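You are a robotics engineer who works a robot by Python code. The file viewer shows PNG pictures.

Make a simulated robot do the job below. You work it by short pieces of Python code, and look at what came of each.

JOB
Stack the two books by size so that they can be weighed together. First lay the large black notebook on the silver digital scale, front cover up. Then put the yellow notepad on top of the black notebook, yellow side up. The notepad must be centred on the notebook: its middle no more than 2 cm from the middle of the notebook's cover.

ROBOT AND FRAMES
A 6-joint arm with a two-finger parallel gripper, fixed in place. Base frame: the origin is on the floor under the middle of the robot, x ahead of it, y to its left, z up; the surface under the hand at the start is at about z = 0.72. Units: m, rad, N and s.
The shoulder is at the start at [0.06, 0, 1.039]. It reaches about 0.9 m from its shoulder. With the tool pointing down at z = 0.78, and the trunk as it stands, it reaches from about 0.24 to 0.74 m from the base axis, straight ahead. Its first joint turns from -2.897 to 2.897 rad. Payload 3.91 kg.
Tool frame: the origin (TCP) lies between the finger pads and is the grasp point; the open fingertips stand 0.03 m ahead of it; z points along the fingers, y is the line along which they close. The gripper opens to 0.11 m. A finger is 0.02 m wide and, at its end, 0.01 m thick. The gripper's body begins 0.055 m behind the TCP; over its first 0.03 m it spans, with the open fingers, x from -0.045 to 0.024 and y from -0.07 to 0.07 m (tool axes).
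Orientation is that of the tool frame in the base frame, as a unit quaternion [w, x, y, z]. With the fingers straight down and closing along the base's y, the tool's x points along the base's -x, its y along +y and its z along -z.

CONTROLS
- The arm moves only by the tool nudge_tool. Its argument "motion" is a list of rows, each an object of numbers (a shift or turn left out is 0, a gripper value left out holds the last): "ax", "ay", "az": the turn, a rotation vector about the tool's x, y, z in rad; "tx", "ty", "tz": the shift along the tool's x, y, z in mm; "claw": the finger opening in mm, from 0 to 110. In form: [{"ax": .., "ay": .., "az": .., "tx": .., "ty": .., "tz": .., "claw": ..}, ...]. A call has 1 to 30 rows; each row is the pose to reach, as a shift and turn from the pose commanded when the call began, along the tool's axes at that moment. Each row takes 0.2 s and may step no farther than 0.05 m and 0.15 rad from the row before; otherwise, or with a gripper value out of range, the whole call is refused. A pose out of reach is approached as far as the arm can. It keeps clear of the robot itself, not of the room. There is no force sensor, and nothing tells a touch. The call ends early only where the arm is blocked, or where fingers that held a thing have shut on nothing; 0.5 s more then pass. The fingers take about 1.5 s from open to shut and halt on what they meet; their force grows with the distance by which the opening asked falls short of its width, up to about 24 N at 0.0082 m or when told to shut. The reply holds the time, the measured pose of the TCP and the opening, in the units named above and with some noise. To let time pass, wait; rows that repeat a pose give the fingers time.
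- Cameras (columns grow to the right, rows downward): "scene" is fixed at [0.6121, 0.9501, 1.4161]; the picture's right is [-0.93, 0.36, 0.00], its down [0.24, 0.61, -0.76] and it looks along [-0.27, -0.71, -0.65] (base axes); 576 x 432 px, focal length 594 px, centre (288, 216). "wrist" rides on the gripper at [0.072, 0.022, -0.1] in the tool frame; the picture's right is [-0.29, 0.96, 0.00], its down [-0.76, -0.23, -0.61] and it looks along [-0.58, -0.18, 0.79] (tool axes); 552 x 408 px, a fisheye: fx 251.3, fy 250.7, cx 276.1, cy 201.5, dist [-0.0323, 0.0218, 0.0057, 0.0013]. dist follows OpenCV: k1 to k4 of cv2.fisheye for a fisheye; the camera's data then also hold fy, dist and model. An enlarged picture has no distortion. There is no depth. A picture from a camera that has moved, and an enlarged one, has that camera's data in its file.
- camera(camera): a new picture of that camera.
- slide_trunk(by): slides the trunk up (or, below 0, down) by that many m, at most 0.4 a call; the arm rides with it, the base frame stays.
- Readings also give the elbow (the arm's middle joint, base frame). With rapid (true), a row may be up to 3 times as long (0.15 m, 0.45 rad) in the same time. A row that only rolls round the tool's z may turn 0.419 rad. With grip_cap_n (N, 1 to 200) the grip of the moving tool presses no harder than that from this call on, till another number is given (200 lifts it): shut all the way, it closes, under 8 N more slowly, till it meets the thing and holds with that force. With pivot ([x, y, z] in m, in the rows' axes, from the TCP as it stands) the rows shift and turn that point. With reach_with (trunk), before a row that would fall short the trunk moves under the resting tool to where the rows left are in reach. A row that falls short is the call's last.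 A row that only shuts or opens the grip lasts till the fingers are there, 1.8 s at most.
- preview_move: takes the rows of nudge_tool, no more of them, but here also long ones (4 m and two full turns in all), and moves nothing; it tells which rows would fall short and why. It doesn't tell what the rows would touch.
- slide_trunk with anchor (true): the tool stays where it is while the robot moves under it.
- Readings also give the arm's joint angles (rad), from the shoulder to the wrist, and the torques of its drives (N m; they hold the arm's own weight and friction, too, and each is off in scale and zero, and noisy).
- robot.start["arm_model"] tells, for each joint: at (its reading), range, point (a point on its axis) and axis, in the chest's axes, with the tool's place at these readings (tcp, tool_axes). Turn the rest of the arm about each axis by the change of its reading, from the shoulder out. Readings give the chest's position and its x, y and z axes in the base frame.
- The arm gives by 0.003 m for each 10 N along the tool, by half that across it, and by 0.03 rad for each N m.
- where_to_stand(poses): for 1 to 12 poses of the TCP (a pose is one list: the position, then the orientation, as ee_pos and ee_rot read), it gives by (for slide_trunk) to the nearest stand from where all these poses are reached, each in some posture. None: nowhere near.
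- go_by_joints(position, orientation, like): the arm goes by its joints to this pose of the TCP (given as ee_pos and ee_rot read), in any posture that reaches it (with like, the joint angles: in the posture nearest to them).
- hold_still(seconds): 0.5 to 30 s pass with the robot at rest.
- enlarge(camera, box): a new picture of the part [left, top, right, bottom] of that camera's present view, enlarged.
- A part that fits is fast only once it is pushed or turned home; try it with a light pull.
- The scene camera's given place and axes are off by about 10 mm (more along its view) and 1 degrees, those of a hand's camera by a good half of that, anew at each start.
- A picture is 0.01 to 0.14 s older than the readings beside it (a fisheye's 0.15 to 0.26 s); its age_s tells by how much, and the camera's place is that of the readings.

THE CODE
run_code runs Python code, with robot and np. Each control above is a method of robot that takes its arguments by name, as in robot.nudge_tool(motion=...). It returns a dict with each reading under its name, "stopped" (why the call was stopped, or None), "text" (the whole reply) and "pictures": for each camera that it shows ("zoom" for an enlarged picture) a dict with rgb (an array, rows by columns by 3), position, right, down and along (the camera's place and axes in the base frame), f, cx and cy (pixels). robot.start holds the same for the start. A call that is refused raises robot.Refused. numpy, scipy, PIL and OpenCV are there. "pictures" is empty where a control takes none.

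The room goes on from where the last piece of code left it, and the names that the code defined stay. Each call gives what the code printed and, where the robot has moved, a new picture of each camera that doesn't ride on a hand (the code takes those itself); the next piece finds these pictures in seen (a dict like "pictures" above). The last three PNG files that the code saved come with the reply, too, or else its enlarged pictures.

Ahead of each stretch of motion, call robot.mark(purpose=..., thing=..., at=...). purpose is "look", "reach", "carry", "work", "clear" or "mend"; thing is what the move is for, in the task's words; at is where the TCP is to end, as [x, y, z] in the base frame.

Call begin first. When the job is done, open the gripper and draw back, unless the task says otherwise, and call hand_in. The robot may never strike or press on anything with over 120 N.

Request:
begin()

```text
The code runs in /workdir/runs/start0.
time: 0.0
ee_pos: [0.3867, 0.2522, 0.9466]
ee_rot: [-0.001, 0.0, 1.0, -0.001]
gripper_width: 0.1099
joint angles: [-0.656, 0.522, 0.0, 1.662, 0.0, 0.958, 0.656]
joint torques: [0.02, -20.49, -0.17, -5.67, -0.03, 0.05, 0.04]
elbow: [0.1831, 0.0922, 1.3707]
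trunk travel left (down, up): [-0.479, 0.111]
chest position: [0.001, 0.0005, 1.038]
chest axes: [[1.0, 0.0, -0.0005], [0.0, 1.0, -0.001], [0.0005, 0.001, 1.0]]
at 0 s; pictures: scene
```

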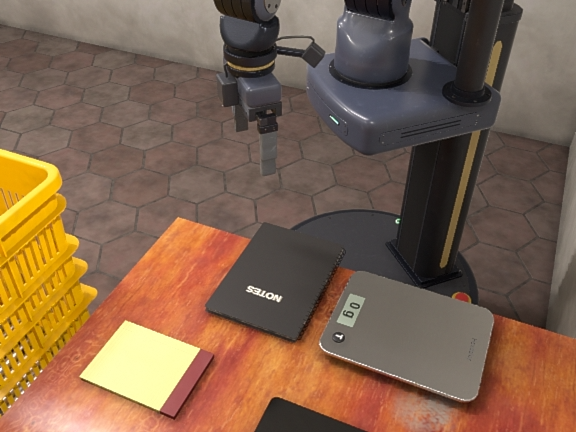

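```python
import cv2, os
from PIL import Image
print(os.getcwd())
print(robot.start.keys())
print(robot.start['arm_model'])
s=robot.start['pictures']['scene']
print({k:v for k,v in s.items() if k!='rgb'})
w=robot.camera(camera='wrist')
print(w['text'])
w0=w['pictures']['wrist']
print({k:v for k,v in w0.items() if k!='rgb'})
Image.fromarray(w0['rgb']).resize((1104,816),Image.LANCZOS).save('w0.png')
z=robot.enlarge(camera='scene',box=[190,205,370,355])
z0=z['pictures']['zoom']
print({k:v for k,v in z0.items() if k!='rgb'},z0['rgb'].shape)
Image.fromarray(z0['rgb']).save('z0.png')
Image.fromarray(s['rgb']).resize((1152,864),Image.LANCZOS).save('s0.png')
```

```text
/workdir/runs/start0
dict_keys(['stopped', 'text', 'time', 'ee_pos', 'ee_rot', 'gripper_width', 'joint angles', 'joint torques', 'elbow', 'trunk travel left (down, up)', 'chest position', 'chest axes', 'pictures', 'arm_model'])
{'at': [-0.65607, 0.52185, 0.0, 1.6612, 0.0, 0.95853, 0.65607], 'range': [[-2.86234, 2.86234], [-1.46608, 2.05949], [0.0, 0.0], [0.03491, 2.6529], [-2.86234, 2.86234], [-2.00713, 2.00713], [-3.00197, 3.00197]], 'point': [[0.0596, -0.0009, -0.1654], [0.0595, -0.0011, 0.0002], [0.1026, 0.032, 0.0949], [0.1825, 0.0934, 0.3308], [0.2386, 0.1367, 0.2446], [0.3868, 0.2509, 0.1134], [0.3869, 0.2509, 0.0434]], 'axis': [[0.0005, 0.001, -1.0], [-0.6101, 0.7924, 0.0005], [0.0, 0.0, 0.0], [-0.6101, 0.7924, 0.0005], [0.6487, 0.4998, -0.574], [-0.6101, 0.7923, 0.0005], [0.0005, 0.001, -1.0]], 'slides': [False, False, False, False, False, False, False], 'tcp': [0.3869, 0.2511, -0.0916], 'tool_axes': [[-1.0, 0.0, -0.0005], [0.0, 1.0, 0.001], [0.0005, 0.001, -1.0]]}
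{'position': array([0.6121, 0.9501, 1.4161]), 'right': array([-0.9329,  0.3601,  0.    ]), 'down': array([ 0.2357,  0.6105, -0.7561]), 'along': array([-0.2723, -0.7054, -0.6544]), 'f': 593.5, 'cx': 288.0, 'cy': 216.0, 'age_s': 0.038}
taken
{'position': array([0.3171, 0.2745, 1.0477]), 'right': array([ 0.2902,  0.957 , -0.0017]), 'down': array([ 0.7601, -0.2294,  0.6079]), 'along': array([ 0.5814, -0.1777, -0.794 ]), 'f': 251.3, 'cx': 276.1, 'cy': 201.5, 'fy': 250.7, 'dist': array([-0.0323,  0.0218,  0.0057,  0.0013]), 'model': 'fisheye', 'age_s': 0.184}
{'position': array([0.6121, 0.9501, 1.4161]), 'right': array([-0.9329,  0.3601,  0.    ]), 'down': array([ 0.2357,  0.6105, -0.7561]), 'along': array([-0.2723, -0.7054, -0.6544]), 'f': 1709.2, 'cx': 311.0, 'cy': 31.7, 'age_s': 0.038} (432, 576, 3)
at 0 s; pictures: w0.png, z0.png, s0.png
```

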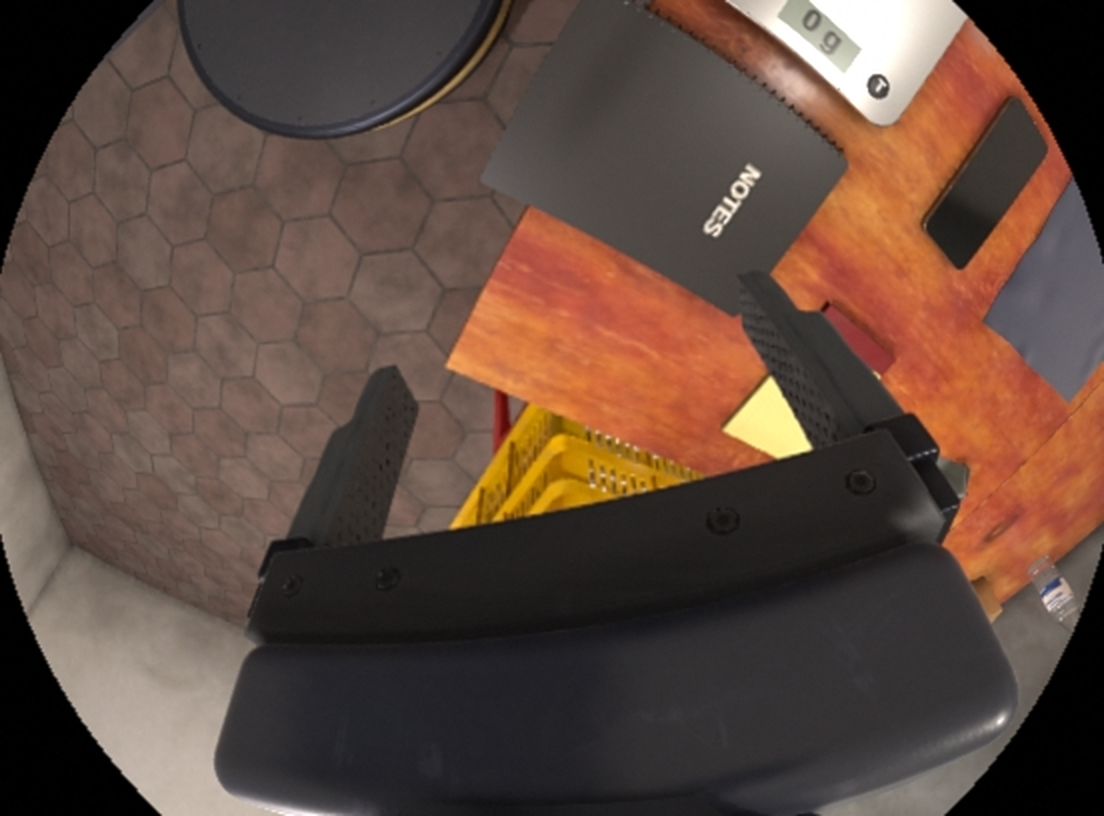

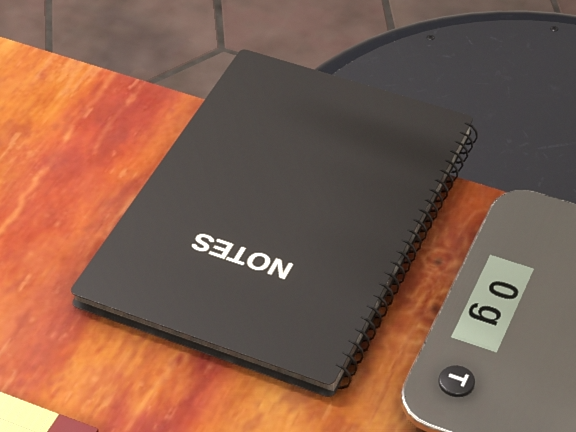

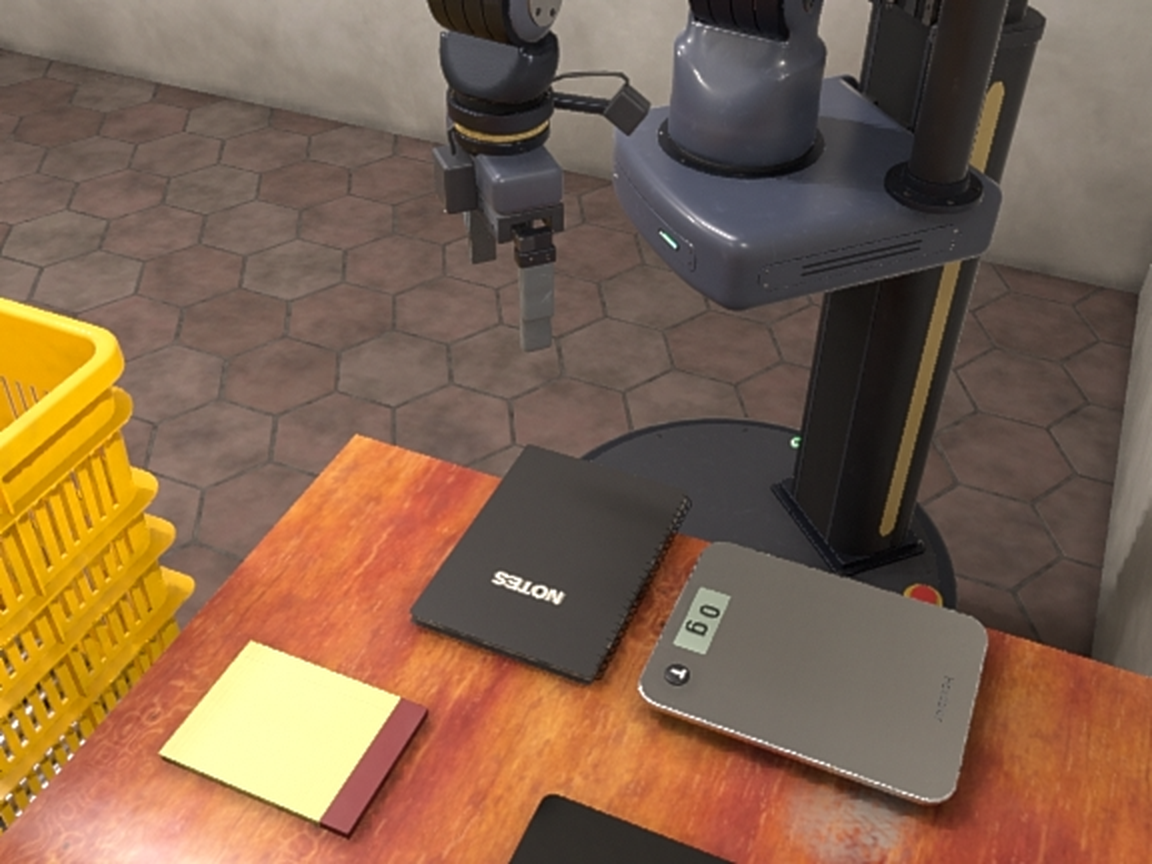

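```python
def zoom(box,name,cam='scene',up=2):
    z=robot.enlarge(camera=cam,box=box)['pictures']['zoom']
    im=Image.fromarray(z['rgb']); im=im.resize((im.width*up,im.height*up),Image.LANCZOS); im.save(name)
    return z
def ray(c,u,v):
    if c.get('model')=='fisheye':
        K=np.array([[c['f'],0,c['cx']],[0,c['fy'],c['cy']],[0,0,1]])
        p=cv2.fisheye.undistortPoints(np.array([[[u,v]]],float),K,np.array(c['dist'],float))[0,0]
    else:
        p=[(u-c['cx'])/c['f'],(v-c['cy'])/c.get('fy',c['f'])]
    d=np.array(c['right'])*p[0]+np.array(c['down'])*p[1]+np.array(c['along'])
    return np.array(c['position']),d/np.linalg.norm(d)
def onz(c,u,v,z):
    o,d=ray(c,u,v); return o+d*(z-o[2])/d[2]
def proj(c,P):
    P=np.array(P)-c['position']; q=np.array([P@c['right'],P@c['down'],P@c['along']])
    if c.get('model')=='fisheye':
        r=np.hypot(q[0],q[1]); th=np.arctan2(r,q[2]); k=c['dist']
        td=th*(1+k[0]*th**2+k[1]*th**4+k[2]*th**6+k[3]*th**8)
        return np.array([c['cx']+c['f']*td*q[0]/r,c['cy']+c['fy']*td*q[1]/r])
    return np.array([c['cx']+c['f']*q[0]/q[2],c['cy']+c['f']*q[1]/q[2]])
def tri(rs):
    A=np.zeros((3,3));b=np.zeros(3)
    for o,d in rs:
        M=np.eye(3)-np.outer(d,d);A+=M;b+=M@o
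    p=np.linalg.solve(A,b)
    return p,[np.linalg.norm(np.cross(p-o,d)) for o,d in rs]
np.set_printoptions(precision=4,suppress=True)
zp=zoom([70,310,230,430],'zp.png')
zs=zoom([305,260,505,410],'zs.png')
zn=zoom([190,215,366,347],'zn.png')
```

```text
at 0 s; pictures: zp.png, zs.png, zn.png
```

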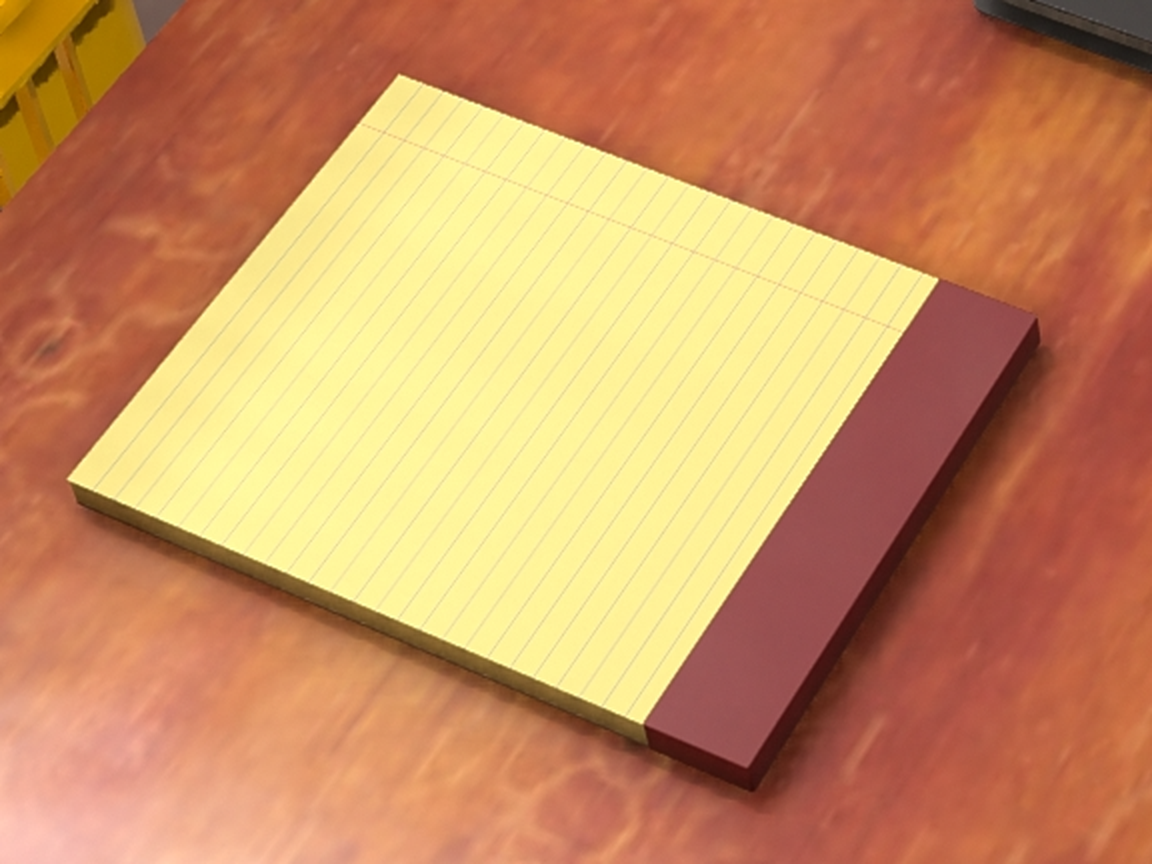

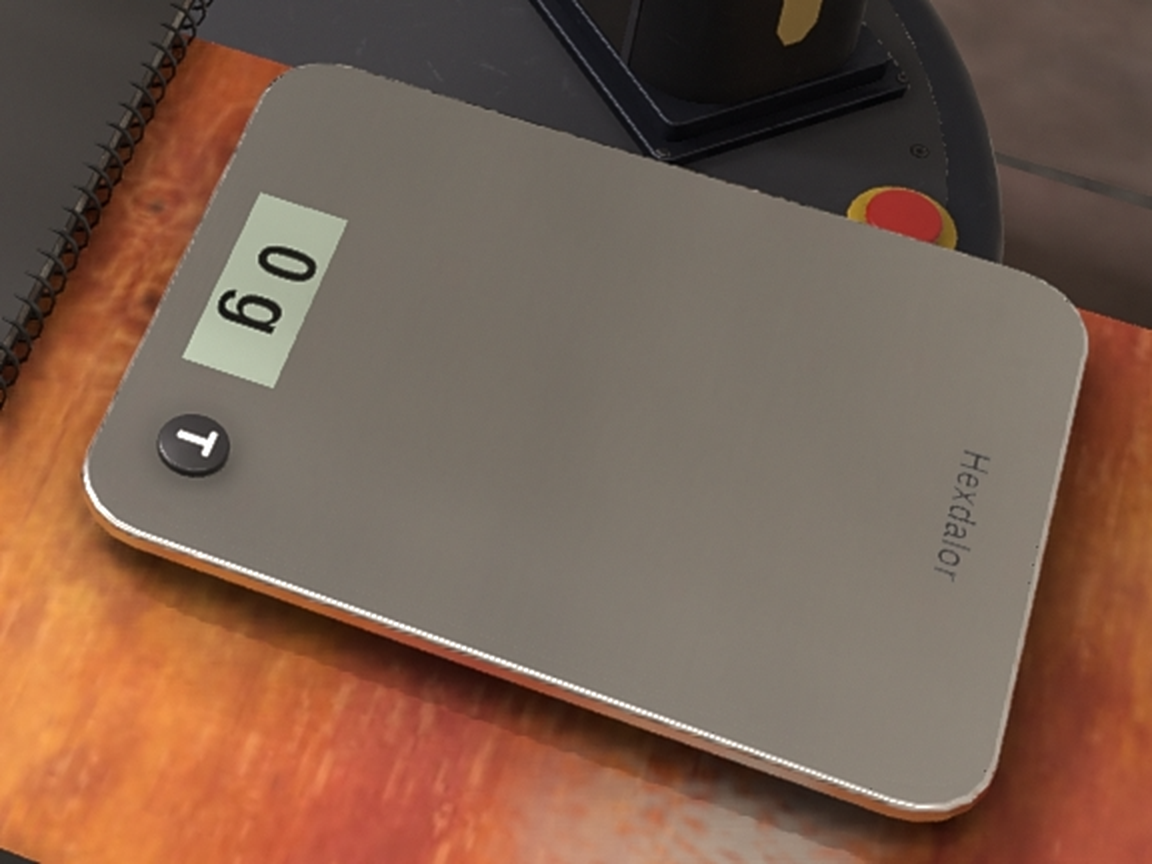

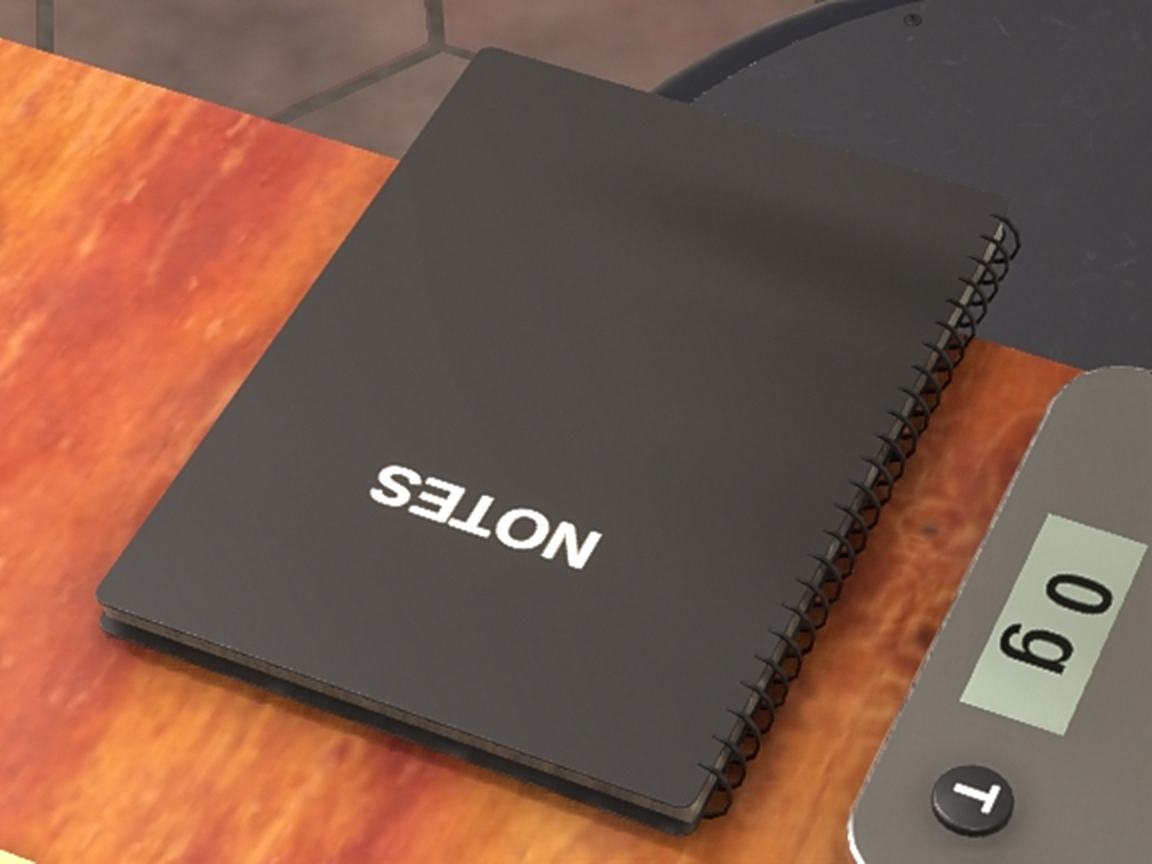

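```python
def h(u,v): return (u/2-0.25,v/2-0.25)
s=robot.start['pictures']['scene']
print('table corner',tri([ray(s,*h(357,434)),ray(w0,*h(446,367))]))
print('nb corner far-left',tri([ray(zn,*h(483,43)),ray(w0,*h(480,181))]))
print('nb corner near-right',tri([ray(zn,*h(692,812)),ray(w0,*h(848,166))]))
print('T',tri([ray(zn,*h(973,797)),ray(w0,*h(878,87))]))
print('disp',tri([ray(zn,*h(960,701)),ray(w0,*h(845,72))]))
print('pad corner',tri([ray(zp,*h(400,74)),ray(w0,*h(723,429))]))
print('pad corner2',tri([ray(zp,*h(1037,316)),ray(w0,*h(832,304))]))
print('tbl/nb',tri([ray(zn,*h(398,160)),ray(w0,*h(527,207))]))
for z in (0.72,):
    print('pad'); P=[onz(zp,*h(*p),z+.008) for p in [(400,74),(1037,316),(750,768),(68,480)]]
    for i in range(4): print(P[i],np.linalg.norm(P[i]-P[(i+1)%4]))
    print('nb'); P=[onz(zn,*h(*p),z+.014) for p in [(483,43),(1010,200),(692,812),(93,600)]]
    for i in range(4): print(P[i],np.linalg.norm(P[i]-P[(i+1)%4]))
    print('scale'); P=[onz(zs,*h(*p),z+.025) for p in [(290,48),(1100,290),(975,830),(62,510)]]
    for i in range(4): print(P[i],np.linalg.norm(P[i]-P[(i+1)%4]))
    print('T',onz(zs,*h(194,443),z+.027))
    print('disp',[onz(zs,*h(*p),z+.025) for p in [(261,193),(347,220),(273,387),(183,357)]])
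    print('table',[onz(s,*h(*p),z) for p in [(357,434),(500,478),(700,540),(1150,676),(0,835)]])
    print('phone',[onz(s,*h(*p),z+.008) for p in [(548,793),(730,862),(510,862)]])
```

```text
table corner (array([0.504 , 0.1256, 0.7128]), [np.float64(0.002557451221803577), np.float64(0.002557451221803499)])
nb corner far-left (array([0.369 , 0.2093, 0.7286]), [np.float64(0.0025793174822550066), np.float64(0.002579317482255057)])
nb corner near-right (array([0.4118, 0.4611, 0.7256]), [np.float64(0.00020667897813777947), np.float64(0.0002066789781378169)])
T (array([0.3558, 0.4865, 0.7355]), [np.float64(0.00038340782848933757), np.float64(0.00038340782848938473)])
disp (array([0.3455, 0.4611, 0.7344]), [np.float64(0.0019298316217428097), np.float64(0.0019298316217426943)])
pad corner (array([0.6318, 0.3371, 0.7202]), [np.float64(0.003003852175736258), np.float64(0.003003852175736086)])
pad corner2 (array([0.5259, 0.4428, 0.7222]), [np.float64(0.001989182538599877), np.float64(0.0019891825385998266)])
tbl/nb (array([0.3997, 0.2299, 0.7137]), [np.float64(0.003321071576208095), np.float64(0.0033210715762081724)])
pad
[0.6336 0.341  0.728 ] 0.14845288733599496
[0.5282 0.4456 0.728 ] 0.10500904013976806
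[0.6018 0.5205 0.728 ] 0.14880307107177737
[0.7078 0.416  0.728 ] 0.10550679909521568
nb
[0.3729 0.2132 0.734 ] 0.1483774649212838
[0.2681 0.3183 0.734 ] 0.2085271178454584
[0.4141 0.4672 0.734 ] 0.14854193356850728
[0.5195 0.3625 0.734 ] 0.20927362418457449
scale
[0.2795 0.3815 0.745 ] 0.21552957894509864
[0.1254 0.5322 0.745 ] 0.16754652519624497
[0.244  0.6505 0.745 ] 0.2151551760792239
[0.3975 0.4998 0.745 ] 0.16706533516769856
T [0.3606 0.4945 0.747 ]
disp [array([0.3096, 0.4261, 0.745 ]), array([0.2929, 0.4425, 0.745 ]), array([0.3345, 0.4846, 0.745 ]), array([0.3512, 0.4681, 0.745 ])]
table [array([0.5064, 0.1309, 0.72  ]), array([0.4052, 0.2318, 0.72  ]), array([0.277 , 0.3601, 0.72  ]), array([0.0319, 0.6008, 0.72  ]), array([0.8114, 0.4355, 0.72  ])]
phone [array([0.4733, 0.5386, 0.728 ]), array([0.384 , 0.6254, 0.728 ]), array([0.5122, 0.5759, 0.728 ])]
at 0 s; pictures: none, as the robot has not moved
```

```python
from scipy.spatial.transform import Rotation as Rot, Slerp
U=np.array([1,1,0])/2**.5; V=np.array([-1,1,0])/2**.5; Z=np.array([0,0,1.])
def W(u,v,z): return u*U+v*V+z*Z
def T(p): return np.array([p@U,p@V,p[2]])
def quat(R): q=Rot.from_matrix(R).as_quat(); return [q[3],q[0],q[1],q[2]]
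def mat(q): return Rot.from_quat([q[1],q[2],q[3],q[0]]).as_matrix()
def rz(a): return Rot.from_rotvec(Z*np.radians(a)).as_matrix()
Rh=np.column_stack([V,Z,U]); Rd=np.column_stack([V,U,-Z]); Rd2=rz(90)@Rd
def pose(p,R): return [float(x) for x in list(p)+quat(R)]
for yaw in (0,15,30,45,-15,-30):
    R=rz(yaw)@Rh
    g=W(.415,-.039,.727); pl=W(.43,.195,.75)
    for nm,ps in dict(g=[pose(g,R)],pre=[pose(g-.045*R[:,2],R)],pl=[pose(pl,R),pose(pl-.045*R[:,2],R)],all=[pose(g,R),pose(g-.045*R[:,2],R),pose(g+.05*Z,R),pose(pl,R),pose(pl-.045*R[:,2],R)]).items():
        r=robot.where_to_stand(poses=ps); print(yaw,nm,r['text'])
print(robot.where_to_stand(poses=[pose(W(.742,-.133,.752),Rd),pose(W(.54,.195,.79),Rd2)])['text'])
```

```text
0 g by: None
0 pre by: None
0 pl by: 0.0
0 all by: None
15 g by: 0.0
15 pre by: 0.0
15 pl by: 0.0
15 all by: 0.1
30 g by: 0.0
30 pre by: 0.0
30 pl by: 0.1
30 all by: 0.1
45 g by: 0.0
45 pre by: 0.0
45 pl by: 0.1
45 all by: 0.1
-15 g by: 0.1
-15 pre by: 0.1
-15 pl by: None
-15 all by: None
-30 g by: 0.0
-30 pre by: 0.0
-30 pl by: None
-30 all by: None
by: None
at 0 s; pictures: scene
```

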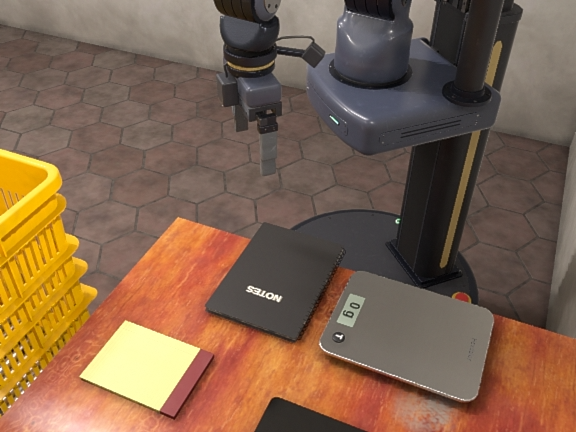

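```python
from scipy.optimize import least_squares
AM=robot.start['arm_model']; q0=np.array(AM['at']); RG=np.array(AM['range'])
def fk(q,cz):
    R=np.eye(3); t=np.zeros(3); pts=[]
    for i in range(7):
        p=np.array(AM['point'][i]); a=np.array(AM['axis'][i]); pts.append(R@p+t)
        if np.linalg.norm(a)<.5: continue
        Ri=Rot.from_rotvec(a/np.linalg.norm(a)*(q[i]-q0[i])).as_matrix()
        t=t+R@(p-Ri@p); R=R@Ri
    c=np.array([0.0,0.0005,cz])
    return R@np.array(AM['tcp'])+t+c, R@np.array(AM['tool_axes']).T, np.array(pts)+c
idx=[0,1,3,4,5,6]
def ik(p,R,cz,qs):
    def f(x):
        q=np.zeros(7);q[idx]=x;P,RR,_=fk(q,cz)
        return np.r_[P-p,0.3*Rot.from_matrix(RR@R.T).as_rotvec()]
    r=least_squares(f,np.array(qs)[idx]); q=np.zeros(7);q[idx]=r.x
    return q,np.linalg.norm(r.fun)
def seg(p0,R0,p1,R1,n):
    sl=Slerp([0,1],Rot.from_matrix([R0,R1]))
    return [(p0+(p1-p0)*t,sl(t).as_matrix()) for t in np.arange(1,n+1)/n]
p_s=np.array(robot.start['ee_pos']);R_s=mat(robot.start['ee_rot'])
print(T(p_s))
def rows(path,p0,R0,claws=None):
    out=[]
    for i,(p,R) in enumerate(path):
        d=R0.T@(p-p0)*1000; a=Rot.from_matrix(R0.T@R).as_rotvec()
        r=dict(tx=d[0],ty=d[1],tz=d[2],ax=a[0],ay=a[1],az=a[2])
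        if claws is not None and claws[i] is not None: r['claw']=claws[i]
        out.append({k:float(v) for k,v in r.items()})
    return out
for cz in (1.038,1.138):
  for yaw in (0,15,20,25,30):
    R=rz(yaw)@Rh; g=W(.415,-.039,.727); pl=W(.43,.195,.75); q=q0
    for p,RR in seg(p_s,R_s,g-.045*R[:,2],R,10): q,e=ik(p,RR,cz,q)
    print(cz,yaw,'pre',q)
    for nm,p in (('g',g),('up',g+.05*Z),('mid',W(.43,.05,.777)),('pl',pl),('out',pl-.045*R[:,2])):
        q,e=ik(p,R,cz,q); print('    ',nm,q)
for yaw in (0,15,25):
    R=rz(yaw)@Rh
    path=seg(p_s,R_s,g-.045*R[:,2],R,15)+[(g,R)]
    print(yaw,robot.preview_move(motion=rows(path,p_s,R_s))['text'])
# thicknesses
def thick(c,top,bot,z):
    P=onz(c,*h(*top),z); r=least_squares(lambda t:proj(c,P-Z*t[0])-np.array(h(*bot)),[.005]); return r.x,r.fun
print(thick(zp,(68,480),(77,502),.728),thick(zp,(750,768),(753,792),.728),thick(zp,(1037,316),(1040,340),.728),thick(zn,(97,598),(102,632),.734),thick(zn,(685,809),(686,838),.734))
```

```text
[ 0.4518 -0.0951  0.9466]
1.038 0 pre [-0.8113  1.8451  0.      1.98    3.1752  2.2532 -1.55  ]
     g [-0.8044  1.7527  0.      1.9176  3.1637  2.0985 -1.5601]
     up [-0.8045  1.6187  0.      2.0573  3.1639  2.1042 -1.5599]
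     mid [-1.2521  1.5531  0.      1.9884  3.6421  1.925  -1.3833]
     pl [-1.6991  1.5352  0.      1.7054  4.0577  1.6303 -1.4926]
     out [-1.8293  1.5515  0.      1.7676  4.1923  1.6588 -1.4172]
1.038 15 pre [-0.3477  1.797   0.      1.9513  2.3449  2.0215 -1.991 ]
     g [-0.5076  1.7283  0.      1.8949  2.5478  1.9786 -1.8331]
     up [-0.5078  1.5918  0.      2.0324  2.5478  1.9795 -1.8337]
     mid [-0.9885  1.5707  0.      2.0098  3.077   2.008  -1.5984]
     pl [-1.5551  1.5597  0.      1.7907  3.6589  1.752  -1.4682]
     out [-1.6519  1.6002  0.      1.8749  3.773   1.8425 -1.3764]
1.038 20 pre [-0.2477  1.7662  0.      1.9288  2.1779  1.9085 -2.0172]
     g [-0.43    1.7114  0.      1.8769  2.3863  1.9053 -1.8715]
     up [-0.4302  1.5734  0.      2.0129  2.387   1.9039 -1.87  ]
     mid [-0.8979  1.5663  0.      2.0046  2.8827  1.9866 -1.6777]
     pl [-1.4928  1.5665  0.      1.808   3.5091  1.7877 -1.4878]
     out [-1.5661  1.6145  0.      1.8968  3.6004  1.9042 -1.4101]
1.038 25 pre [-0.1747  1.7337  0.      1.9003  2.0422  1.8087 -2.0056]
     g [-0.366   1.6924  0.      1.8542  2.2449  1.8312 -1.8837]
     up [-0.3662  1.553   0.      1.9882  2.2462  1.8279 -1.8794]
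     mid [-0.8129  1.5572  0.      1.9935  2.7007  1.9435 -1.7413]
     pl [-1.4253  1.5713  0.      1.8191  3.3515  1.8135 -1.5194]
     out [-1.469   1.6248  0.      1.9111  3.4085  1.9515 -1.4692]
1.038 30 pre [-0.124   1.7021  0.      1.8664  1.9254  1.7264 -1.9695]
     g [-0.3153  1.6728  0.      1.8269  2.1188  1.7623 -1.8746]
     up [-0.3155  1.5322  0.      1.9589  2.1204  1.7579 -1.867 ]
     mid [-0.7365  1.5443  0.      1.9764  2.5354  1.8863 -1.7832]
     pl [-1.3545  1.5735  0.      1.8241  3.1888  1.8256 -1.5587]
     out [-1.3646  1.6297  0.      1.9174  3.2022  1.9747 -1.5468]
1.138 0 pre [-0.8111  2.0704  0.      1.6576  3.1726  2.1562 -1.5541]
     g [-0.8042  1.9979  0.      1.6029  3.1627  2.029  -1.5619]
     up [-0.8043  1.8776  0.      1.7664  3.1633  2.0722 -1.5608]
     mid [-1.2522  1.8231  0.      1.7071  3.6402  1.9152 -1.3889]
     pl [-1.6993  1.8091  0.      1.4261  4.0576  1.627  -1.497 ]
     out [-1.8296  1.8239  0.      1.4849  4.1918  1.6537 -1.4262]
1.138 15 pre [-0.3472  2.0328  0.      1.6326  2.3705  1.9626 -1.9271]
     g [-0.5073  1.9783  0.      1.5826  2.5613  1.9267 -1.7961]
     up [-0.5075  1.8556  0.      1.7452  2.5529  1.96   -1.8197]
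     mid [-0.9884  1.8381  0.      1.7257  3.0774  1.9913 -1.5972]
     pl [-1.5553  1.8313  0.      1.5065  3.658   1.741  -1.4745]
     out [-1.6522  1.8665  0.      1.5837  3.7694  1.8224 -1.3915]
1.138 20 pre [-0.2471  2.0085  0.      1.6128  2.197   1.8657 -1.9542]
     g [-0.4296  1.9645  0.      1.5665  2.3986  1.8633 -1.8307]
     up [-0.4298  1.8403  0.      1.7284  2.3907  1.891  -1.8574]
     mid [-0.8978  1.8344  0.      1.7213  2.8843  1.9717 -1.6734]
     pl [-1.493   1.8373  0.      1.5225  3.5081  1.774  -1.4932]
     out [-1.5663  1.8786  0.      1.6034  3.5964  1.878  -1.4236]
1.138 25 pre [-0.1742  1.9826  0.      1.5875  2.0546  1.7791 -1.9475]
     g [-0.3656  1.949   0.      1.5459  2.2545  1.7987 -1.8424]
     up [-0.3658  1.823   0.      1.707   2.2481  1.8208 -1.8704]
     mid [-0.8127  1.8266  0.      1.7116  2.7026  1.9322 -1.7357]
     pl [-1.4254  1.8415  0.      1.5328  3.3508  1.7977 -1.5228]
     out [-1.4692  1.8873  0.      1.6162  3.4055  1.9203 -1.4782]
1.138 30 pre [-0.1235  1.957   0.      1.557   1.9325  1.7071 -1.918 ]
     g [-0.3149  1.9329  0.      1.5211  2.1255  1.7383 -1.835 ]
     up [-0.3151  1.805   0.      1.6813  2.1208  1.7553 -1.8629]
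     mid [-0.7363  1.8156  0.      1.6967  2.5368  1.8793 -1.7782]
     pl [-1.3546  1.8435  0.      1.5373  3.1887  1.8089 -1.5595]
     out [-1.3647  1.8914  0.      1.6218  3.2015  1.9409 -1.5489]
0 would fall short: row 11, 12, 13, 14, 15, 16 (row 11: the arm would meet the robot's body; short by 0.014 m and 0.105 rad; the last pose is in reach with the trunk moved by -0.2 m; with reach_with the robot looks for a place from which the rows are in reach)
15 would fall short: row 12, 13, 14, 15 (row 12: the arm would meet the robot's body; short by 0.012 m and 0.087 rad; another posture of the arm reaches the last pose; with reach_with the robot looks for a place from which the rows are in reach)
25 would fall short: row 14, 15 (row 14: the arm would meet the robot's body; short by 0.013 m and 0.087 rad; another posture of the arm reaches the last pose; with reach_with the robot looks for a place from which the rows are in reach)
(array([0.0072]), array([-0.0991,  0.0394])) (array([0.0078]), array([ 1.2571, -0.2952])) (array([0.0078]), array([ 0.1353, -0.0183])) (array([0.012]), array([-0.0996,  0.0139])) (array([0.0102]), array([-0.6603, -0.0077]))
at 0 s; pictures: scene
```

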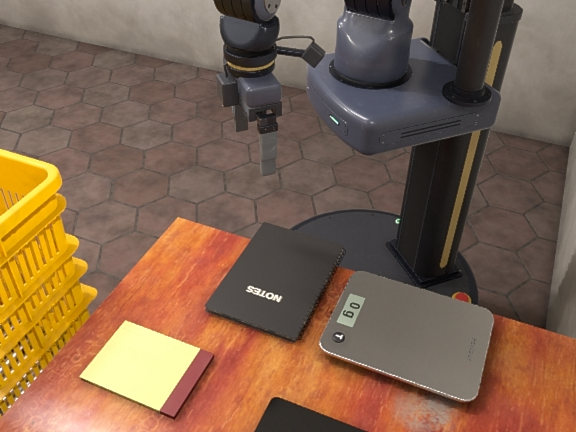

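```python
qn=np.array([-.8,1.2,0,2.3,0,-1.8,1.57])
g=W(.415,-.039,.727); pl=W(.43,.195,.75)
for cz in (.838,.788,.738,.688,.638):
  for yaw in (0,):
    R=rz(yaw)@Rh; q=qn
    print(cz,yaw)
    for nm,p in (('pre',g-.045*R[:,2]),('g',g),('up',g+.05*Z),('mid',W(.43,.05,.777)),('pl',pl),('out',pl-.045*R[:,2])):
        q,e=ik(p,R,cz,q); print('    ',nm,q,T(fk(q,cz)[2][3]))
R=Rh
for nm,p in (('pre',g-.045*R[:,2]),('pre',g-.04*R[:,2]),('preup',g-.04*R[:,2]+.04*Z),('g',g),('up',g+.05*Z),('mid',W(.43,.05,.777)),('pl',pl),('out',pl-.045*R[:,2])):
    print(nm,robot.preview_move(motion=rows([(p,R)],p_s,R_s))['text'])
```

```text
0.838 0
     pre [-0.8132  1.2161  0.      2.4993  0.0331 -2.1434  1.5882] [ 0.3722 -0.0333  0.9931]
     g [-0.8057  1.0885  0.      2.3929  0.0216 -1.9094  1.5775] [ 0.3499 -0.0363  1.0339]
     up [-0.8058  0.838   0.      2.4606  0.0208 -1.7267  1.5735] [ 0.2918 -0.0375  1.1042]
     mid [-1.2525  0.8048  0.      2.3554  0.4672 -1.5863  1.5787] [0.257  0.0662 1.1124]
     pl [-1.6988  0.9088  0.      2.0508  0.9216 -1.4589  1.4257] [0.2056 0.1701 1.0858]
     out [-1.8288  0.9035  0.      2.127   1.0462 -1.5139  1.4742] [0.176  0.1884 1.0872]
0.788 0
     pre [-0.8133  0.9371  0.      2.5836  0.0301 -1.9486  1.5814] [ 0.3168 -0.0349  1.0282]
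     g [-0.8058  0.838   0.      2.4606  0.0208 -1.7267  1.5735] [ 0.2918 -0.0375  1.0542]
     up [-0.8059  0.5503  0.      2.4916  0.0207 -1.4701  1.5682] [ 0.2061 -0.0392  1.1143]
     mid [-1.2524  0.5624  0.      2.3814  0.4752 -1.3934  1.4803] [0.192  0.0333 1.1123]
     pl [-1.6986  0.7365  0.      2.0835  0.9389 -1.3754  1.3125] [0.1772 0.1333 1.0781]
     out [-1.8286  0.7179  0.      2.1619  1.0585 -1.4391  1.3428] [0.1505 0.1447 1.0822]
0.738 0
     pre [-0.8134  0.5703  0.      2.6247  0.0282 -1.6231  1.5718] [ 0.2125 -0.0378  1.0609]
     g [-0.8059  0.5503  0.      2.4916  0.0207 -1.4701  1.5682] [ 0.2061 -0.0392  1.0643]
     up [-0.806   0.2594  0.      2.4797  0.0226 -1.1673  1.5614] [ 0.1056 -0.0413  1.0977]
     mid [-1.2524  0.3239  0.      2.3714  0.51   -1.1741  1.358 ] [ 0.1193 -0.0033  1.0929]
     pl [-1.6985  0.5678  0.      2.0905  0.9714 -1.2818  1.1766] [0.1455 0.0923 1.0613]
     out [-1.8285  0.5341  0.      2.1694  1.0856 -1.3545  1.1856] [0.1216 0.0951 1.0669]
0.688 0
     pre [-0.8136  0.1733  0.      2.6086  0.0302 -1.2102  1.5596] [ 0.0745 -0.0417  1.0519]
     g [-0.806   0.2594  0.      2.4797  0.0226 -1.1673  1.5614] [ 0.1056 -0.0413  1.0477]
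     up [-0.8061  0.0111  0.      2.4273  0.0274 -0.8668  1.5526] [ 0.0154 -0.0432  1.0524]
     mid [-1.2523  0.1153  0.      2.3269  0.583  -0.9575  1.2081] [ 0.0521 -0.0372  1.0532]
     pl [-1.6984  0.4115  0.      2.0713  1.0231 -1.1863  1.0205] [0.1135 0.0508 1.0339]
     out [-1.8283  0.3634  0.      2.1488  1.131  -1.2689  1.0087] [0.0924 0.0449 1.0391]
0.638 0
     pre [-0.8137 -0.1458  0.      2.5414  0.0387 -0.8241  1.544 ] [-0.0412 -0.045   0.9938]
     g [-0.8061  0.0111  0.      2.4273  0.0274 -0.8668  1.5526] [ 0.0154 -0.0432  1.0024]
     up [-0.8062 -0.1709  0.      2.3437  0.037  -0.6012  1.5398] [-0.0501 -0.0445  0.9916]
     mid [-1.2522 -0.0472  0.      2.2535  0.7048 -0.768   1.0218] [-0.0008 -0.0638  1.0003]
     pl [-1.6983  0.2756  0.      2.0271  1.0949 -1.0978  0.8479] [0.0842 0.0129 0.9966]
     out [-1.8282  0.2163  0.      2.1018  1.1942 -1.1915  0.8196] [ 0.0659 -0.0005  1.0001]
pre would fall short: row 1 (row 1: the arm would meet the robot's body; short by 0.078 m and 0.559 rad; the last pose is in reach with the trunk moved by -0.45 m; with reach_with the robot looks for a place from which the rows are in reach)
pre would fall short: row 1 (row 1: the arm would meet the robot's body; short by 0.077 m and 0.559 rad; the last pose is in reach with the trunk moved by -0.45 m; with reach_with the robot looks for a place from which the rows are in reach)
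preup would fall short: row 1 (row 1: the arm would meet the robot's body; short by 0.057 m and 0.489 rad; the last pose is in reach with the trunk moved by -0.4 m; with reach_with the robot looks for a place from which the rows are in reach)
g would fall short: row 1 (row 1: the arm would meet the robot's body; short by 0.06 m and 0.436 rad; the last pose is in reach with the trunk moved by -0.2 m; with reach_with the robot looks for a place from which the rows are in reach)
up would fall short: row 1 (row 1: the arm would meet the robot's body; short by 0.043 m and 0.401 rad; the last pose is in reach with the trunk moved by -0.15 m; with reach_with the robot looks for a place from which the rows are in reach)
mid would fall short: row 1 (row 1: joint 4 at its end (1 is at the shoulder); short by 0.101 m and 0.768 rad; the last pose is in reach with the trunk moved by 0.1 m; with reach_with the robot looks for a place from which the rows are in reach)
pl would fall short: row 1 (row 1: the arm can't take that pose from this posture; short by 0.239 m and 1.169 rad; another posture of the arm reaches the last pose; with reach_with the robot looks for a place from which the rows are in reach)
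out would fall short: row 1 (row 1: the arm can't take that pose from this posture; short by 0.244 m and 1.187 rad; another posture of the arm reaches the last pose; with reach_with the robot looks for a place from which the rows are in reach)
at 0 s; pictures: scene
```

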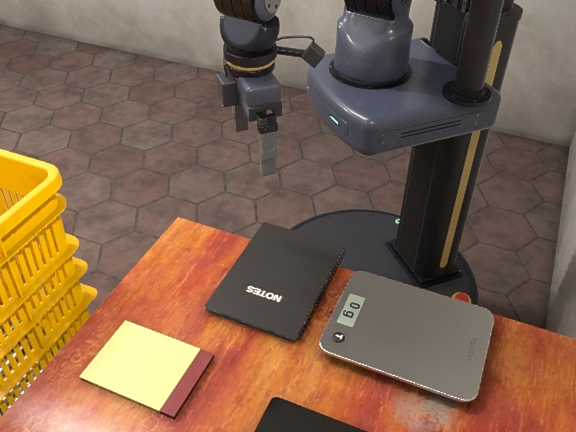

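```python
def multi(boxes,name,cam):
    zs_=[robot.enlarge(camera=cam,box=b)['pictures']['zoom'] for b in boxes]
    H,Wd=zs_[0]['rgb'].shape[:2]
    im=np.zeros((2*H,2*Wd,3),np.uint8)
    for i,z in enumerate(zs_):
        a=z['rgb']; im[(i//2)*H:(i//2)*H+a.shape[0],(i%2)*Wd:(i%2)*Wd+a.shape[1]]=a[:H,:Wd]
    Image.fromarray(im).save(name); print(name,H,Wd)
    return zs_
A0=multi([[200,70,300,200],[390,20,460,95],[350,140,460,230],[270,0,350,60]],'A0.png','wrist')
for z in A0: print({k:v for k,v in z.items() if k!='rgb'})
A1=multi([[160,170,240,230],[345,125,425,185],[120,170,260,290],[340,120,490,240]],'A1.png','wrist')
A2=multi([[220,110,316,182],[150,195,222,249],[230,210,302,264],[305,225,377,279]],'A2.png','scene')
```

```text
A0.png 552 552
{'position': array([0.3171, 0.2745, 1.0477]), 'right': array([ 0.2902,  0.957 , -0.0017]), 'down': array([ 0.7601, -0.2294,  0.6079]), 'along': array([ 0.5814, -0.1777, -0.794 ]), 'f': 919.2, 'cx': 387.9, 'cy': 557.5, 'age_s': 0.184}
{'position': array([0.3171, 0.2745, 1.0477]), 'right': array([ 0.2902,  0.957 , -0.0017]), 'down': array([ 0.7601, -0.2294,  0.6079]), 'along': array([ 0.5814, -0.1777, -0.794 ]), 'f': 814.9, 'cx': -422.6, 'cy': 955.5, 'age_s': 0.184}
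{'position': array([0.3171, 0.2745, 1.0477]), 'right': array([ 0.2902,  0.957 , -0.0017]), 'down': array([ 0.7601, -0.2294,  0.6079]), 'along': array([ 0.5814, -0.1777, -0.794 ]), 'f': 871.3, 'cx': -265.2, 'cy': 350.9, 'age_s': 0.184}
{'position': array([0.3171, 0.2745, 1.0477]), 'right': array([ 0.2902,  0.957 , -0.0017]), 'down': array([ 0.7601, -0.2294,  0.6079]), 'along': array([ 0.5814, -0.1777, -0.794 ]), 'f': 1200.5, 'cx': 53.6, 'cy': 1319.8, 'age_s': 0.184}
A1.png 552 552
A2.png 432 576
at 0 s; pictures: A0.png, A1.png, A2.png
```

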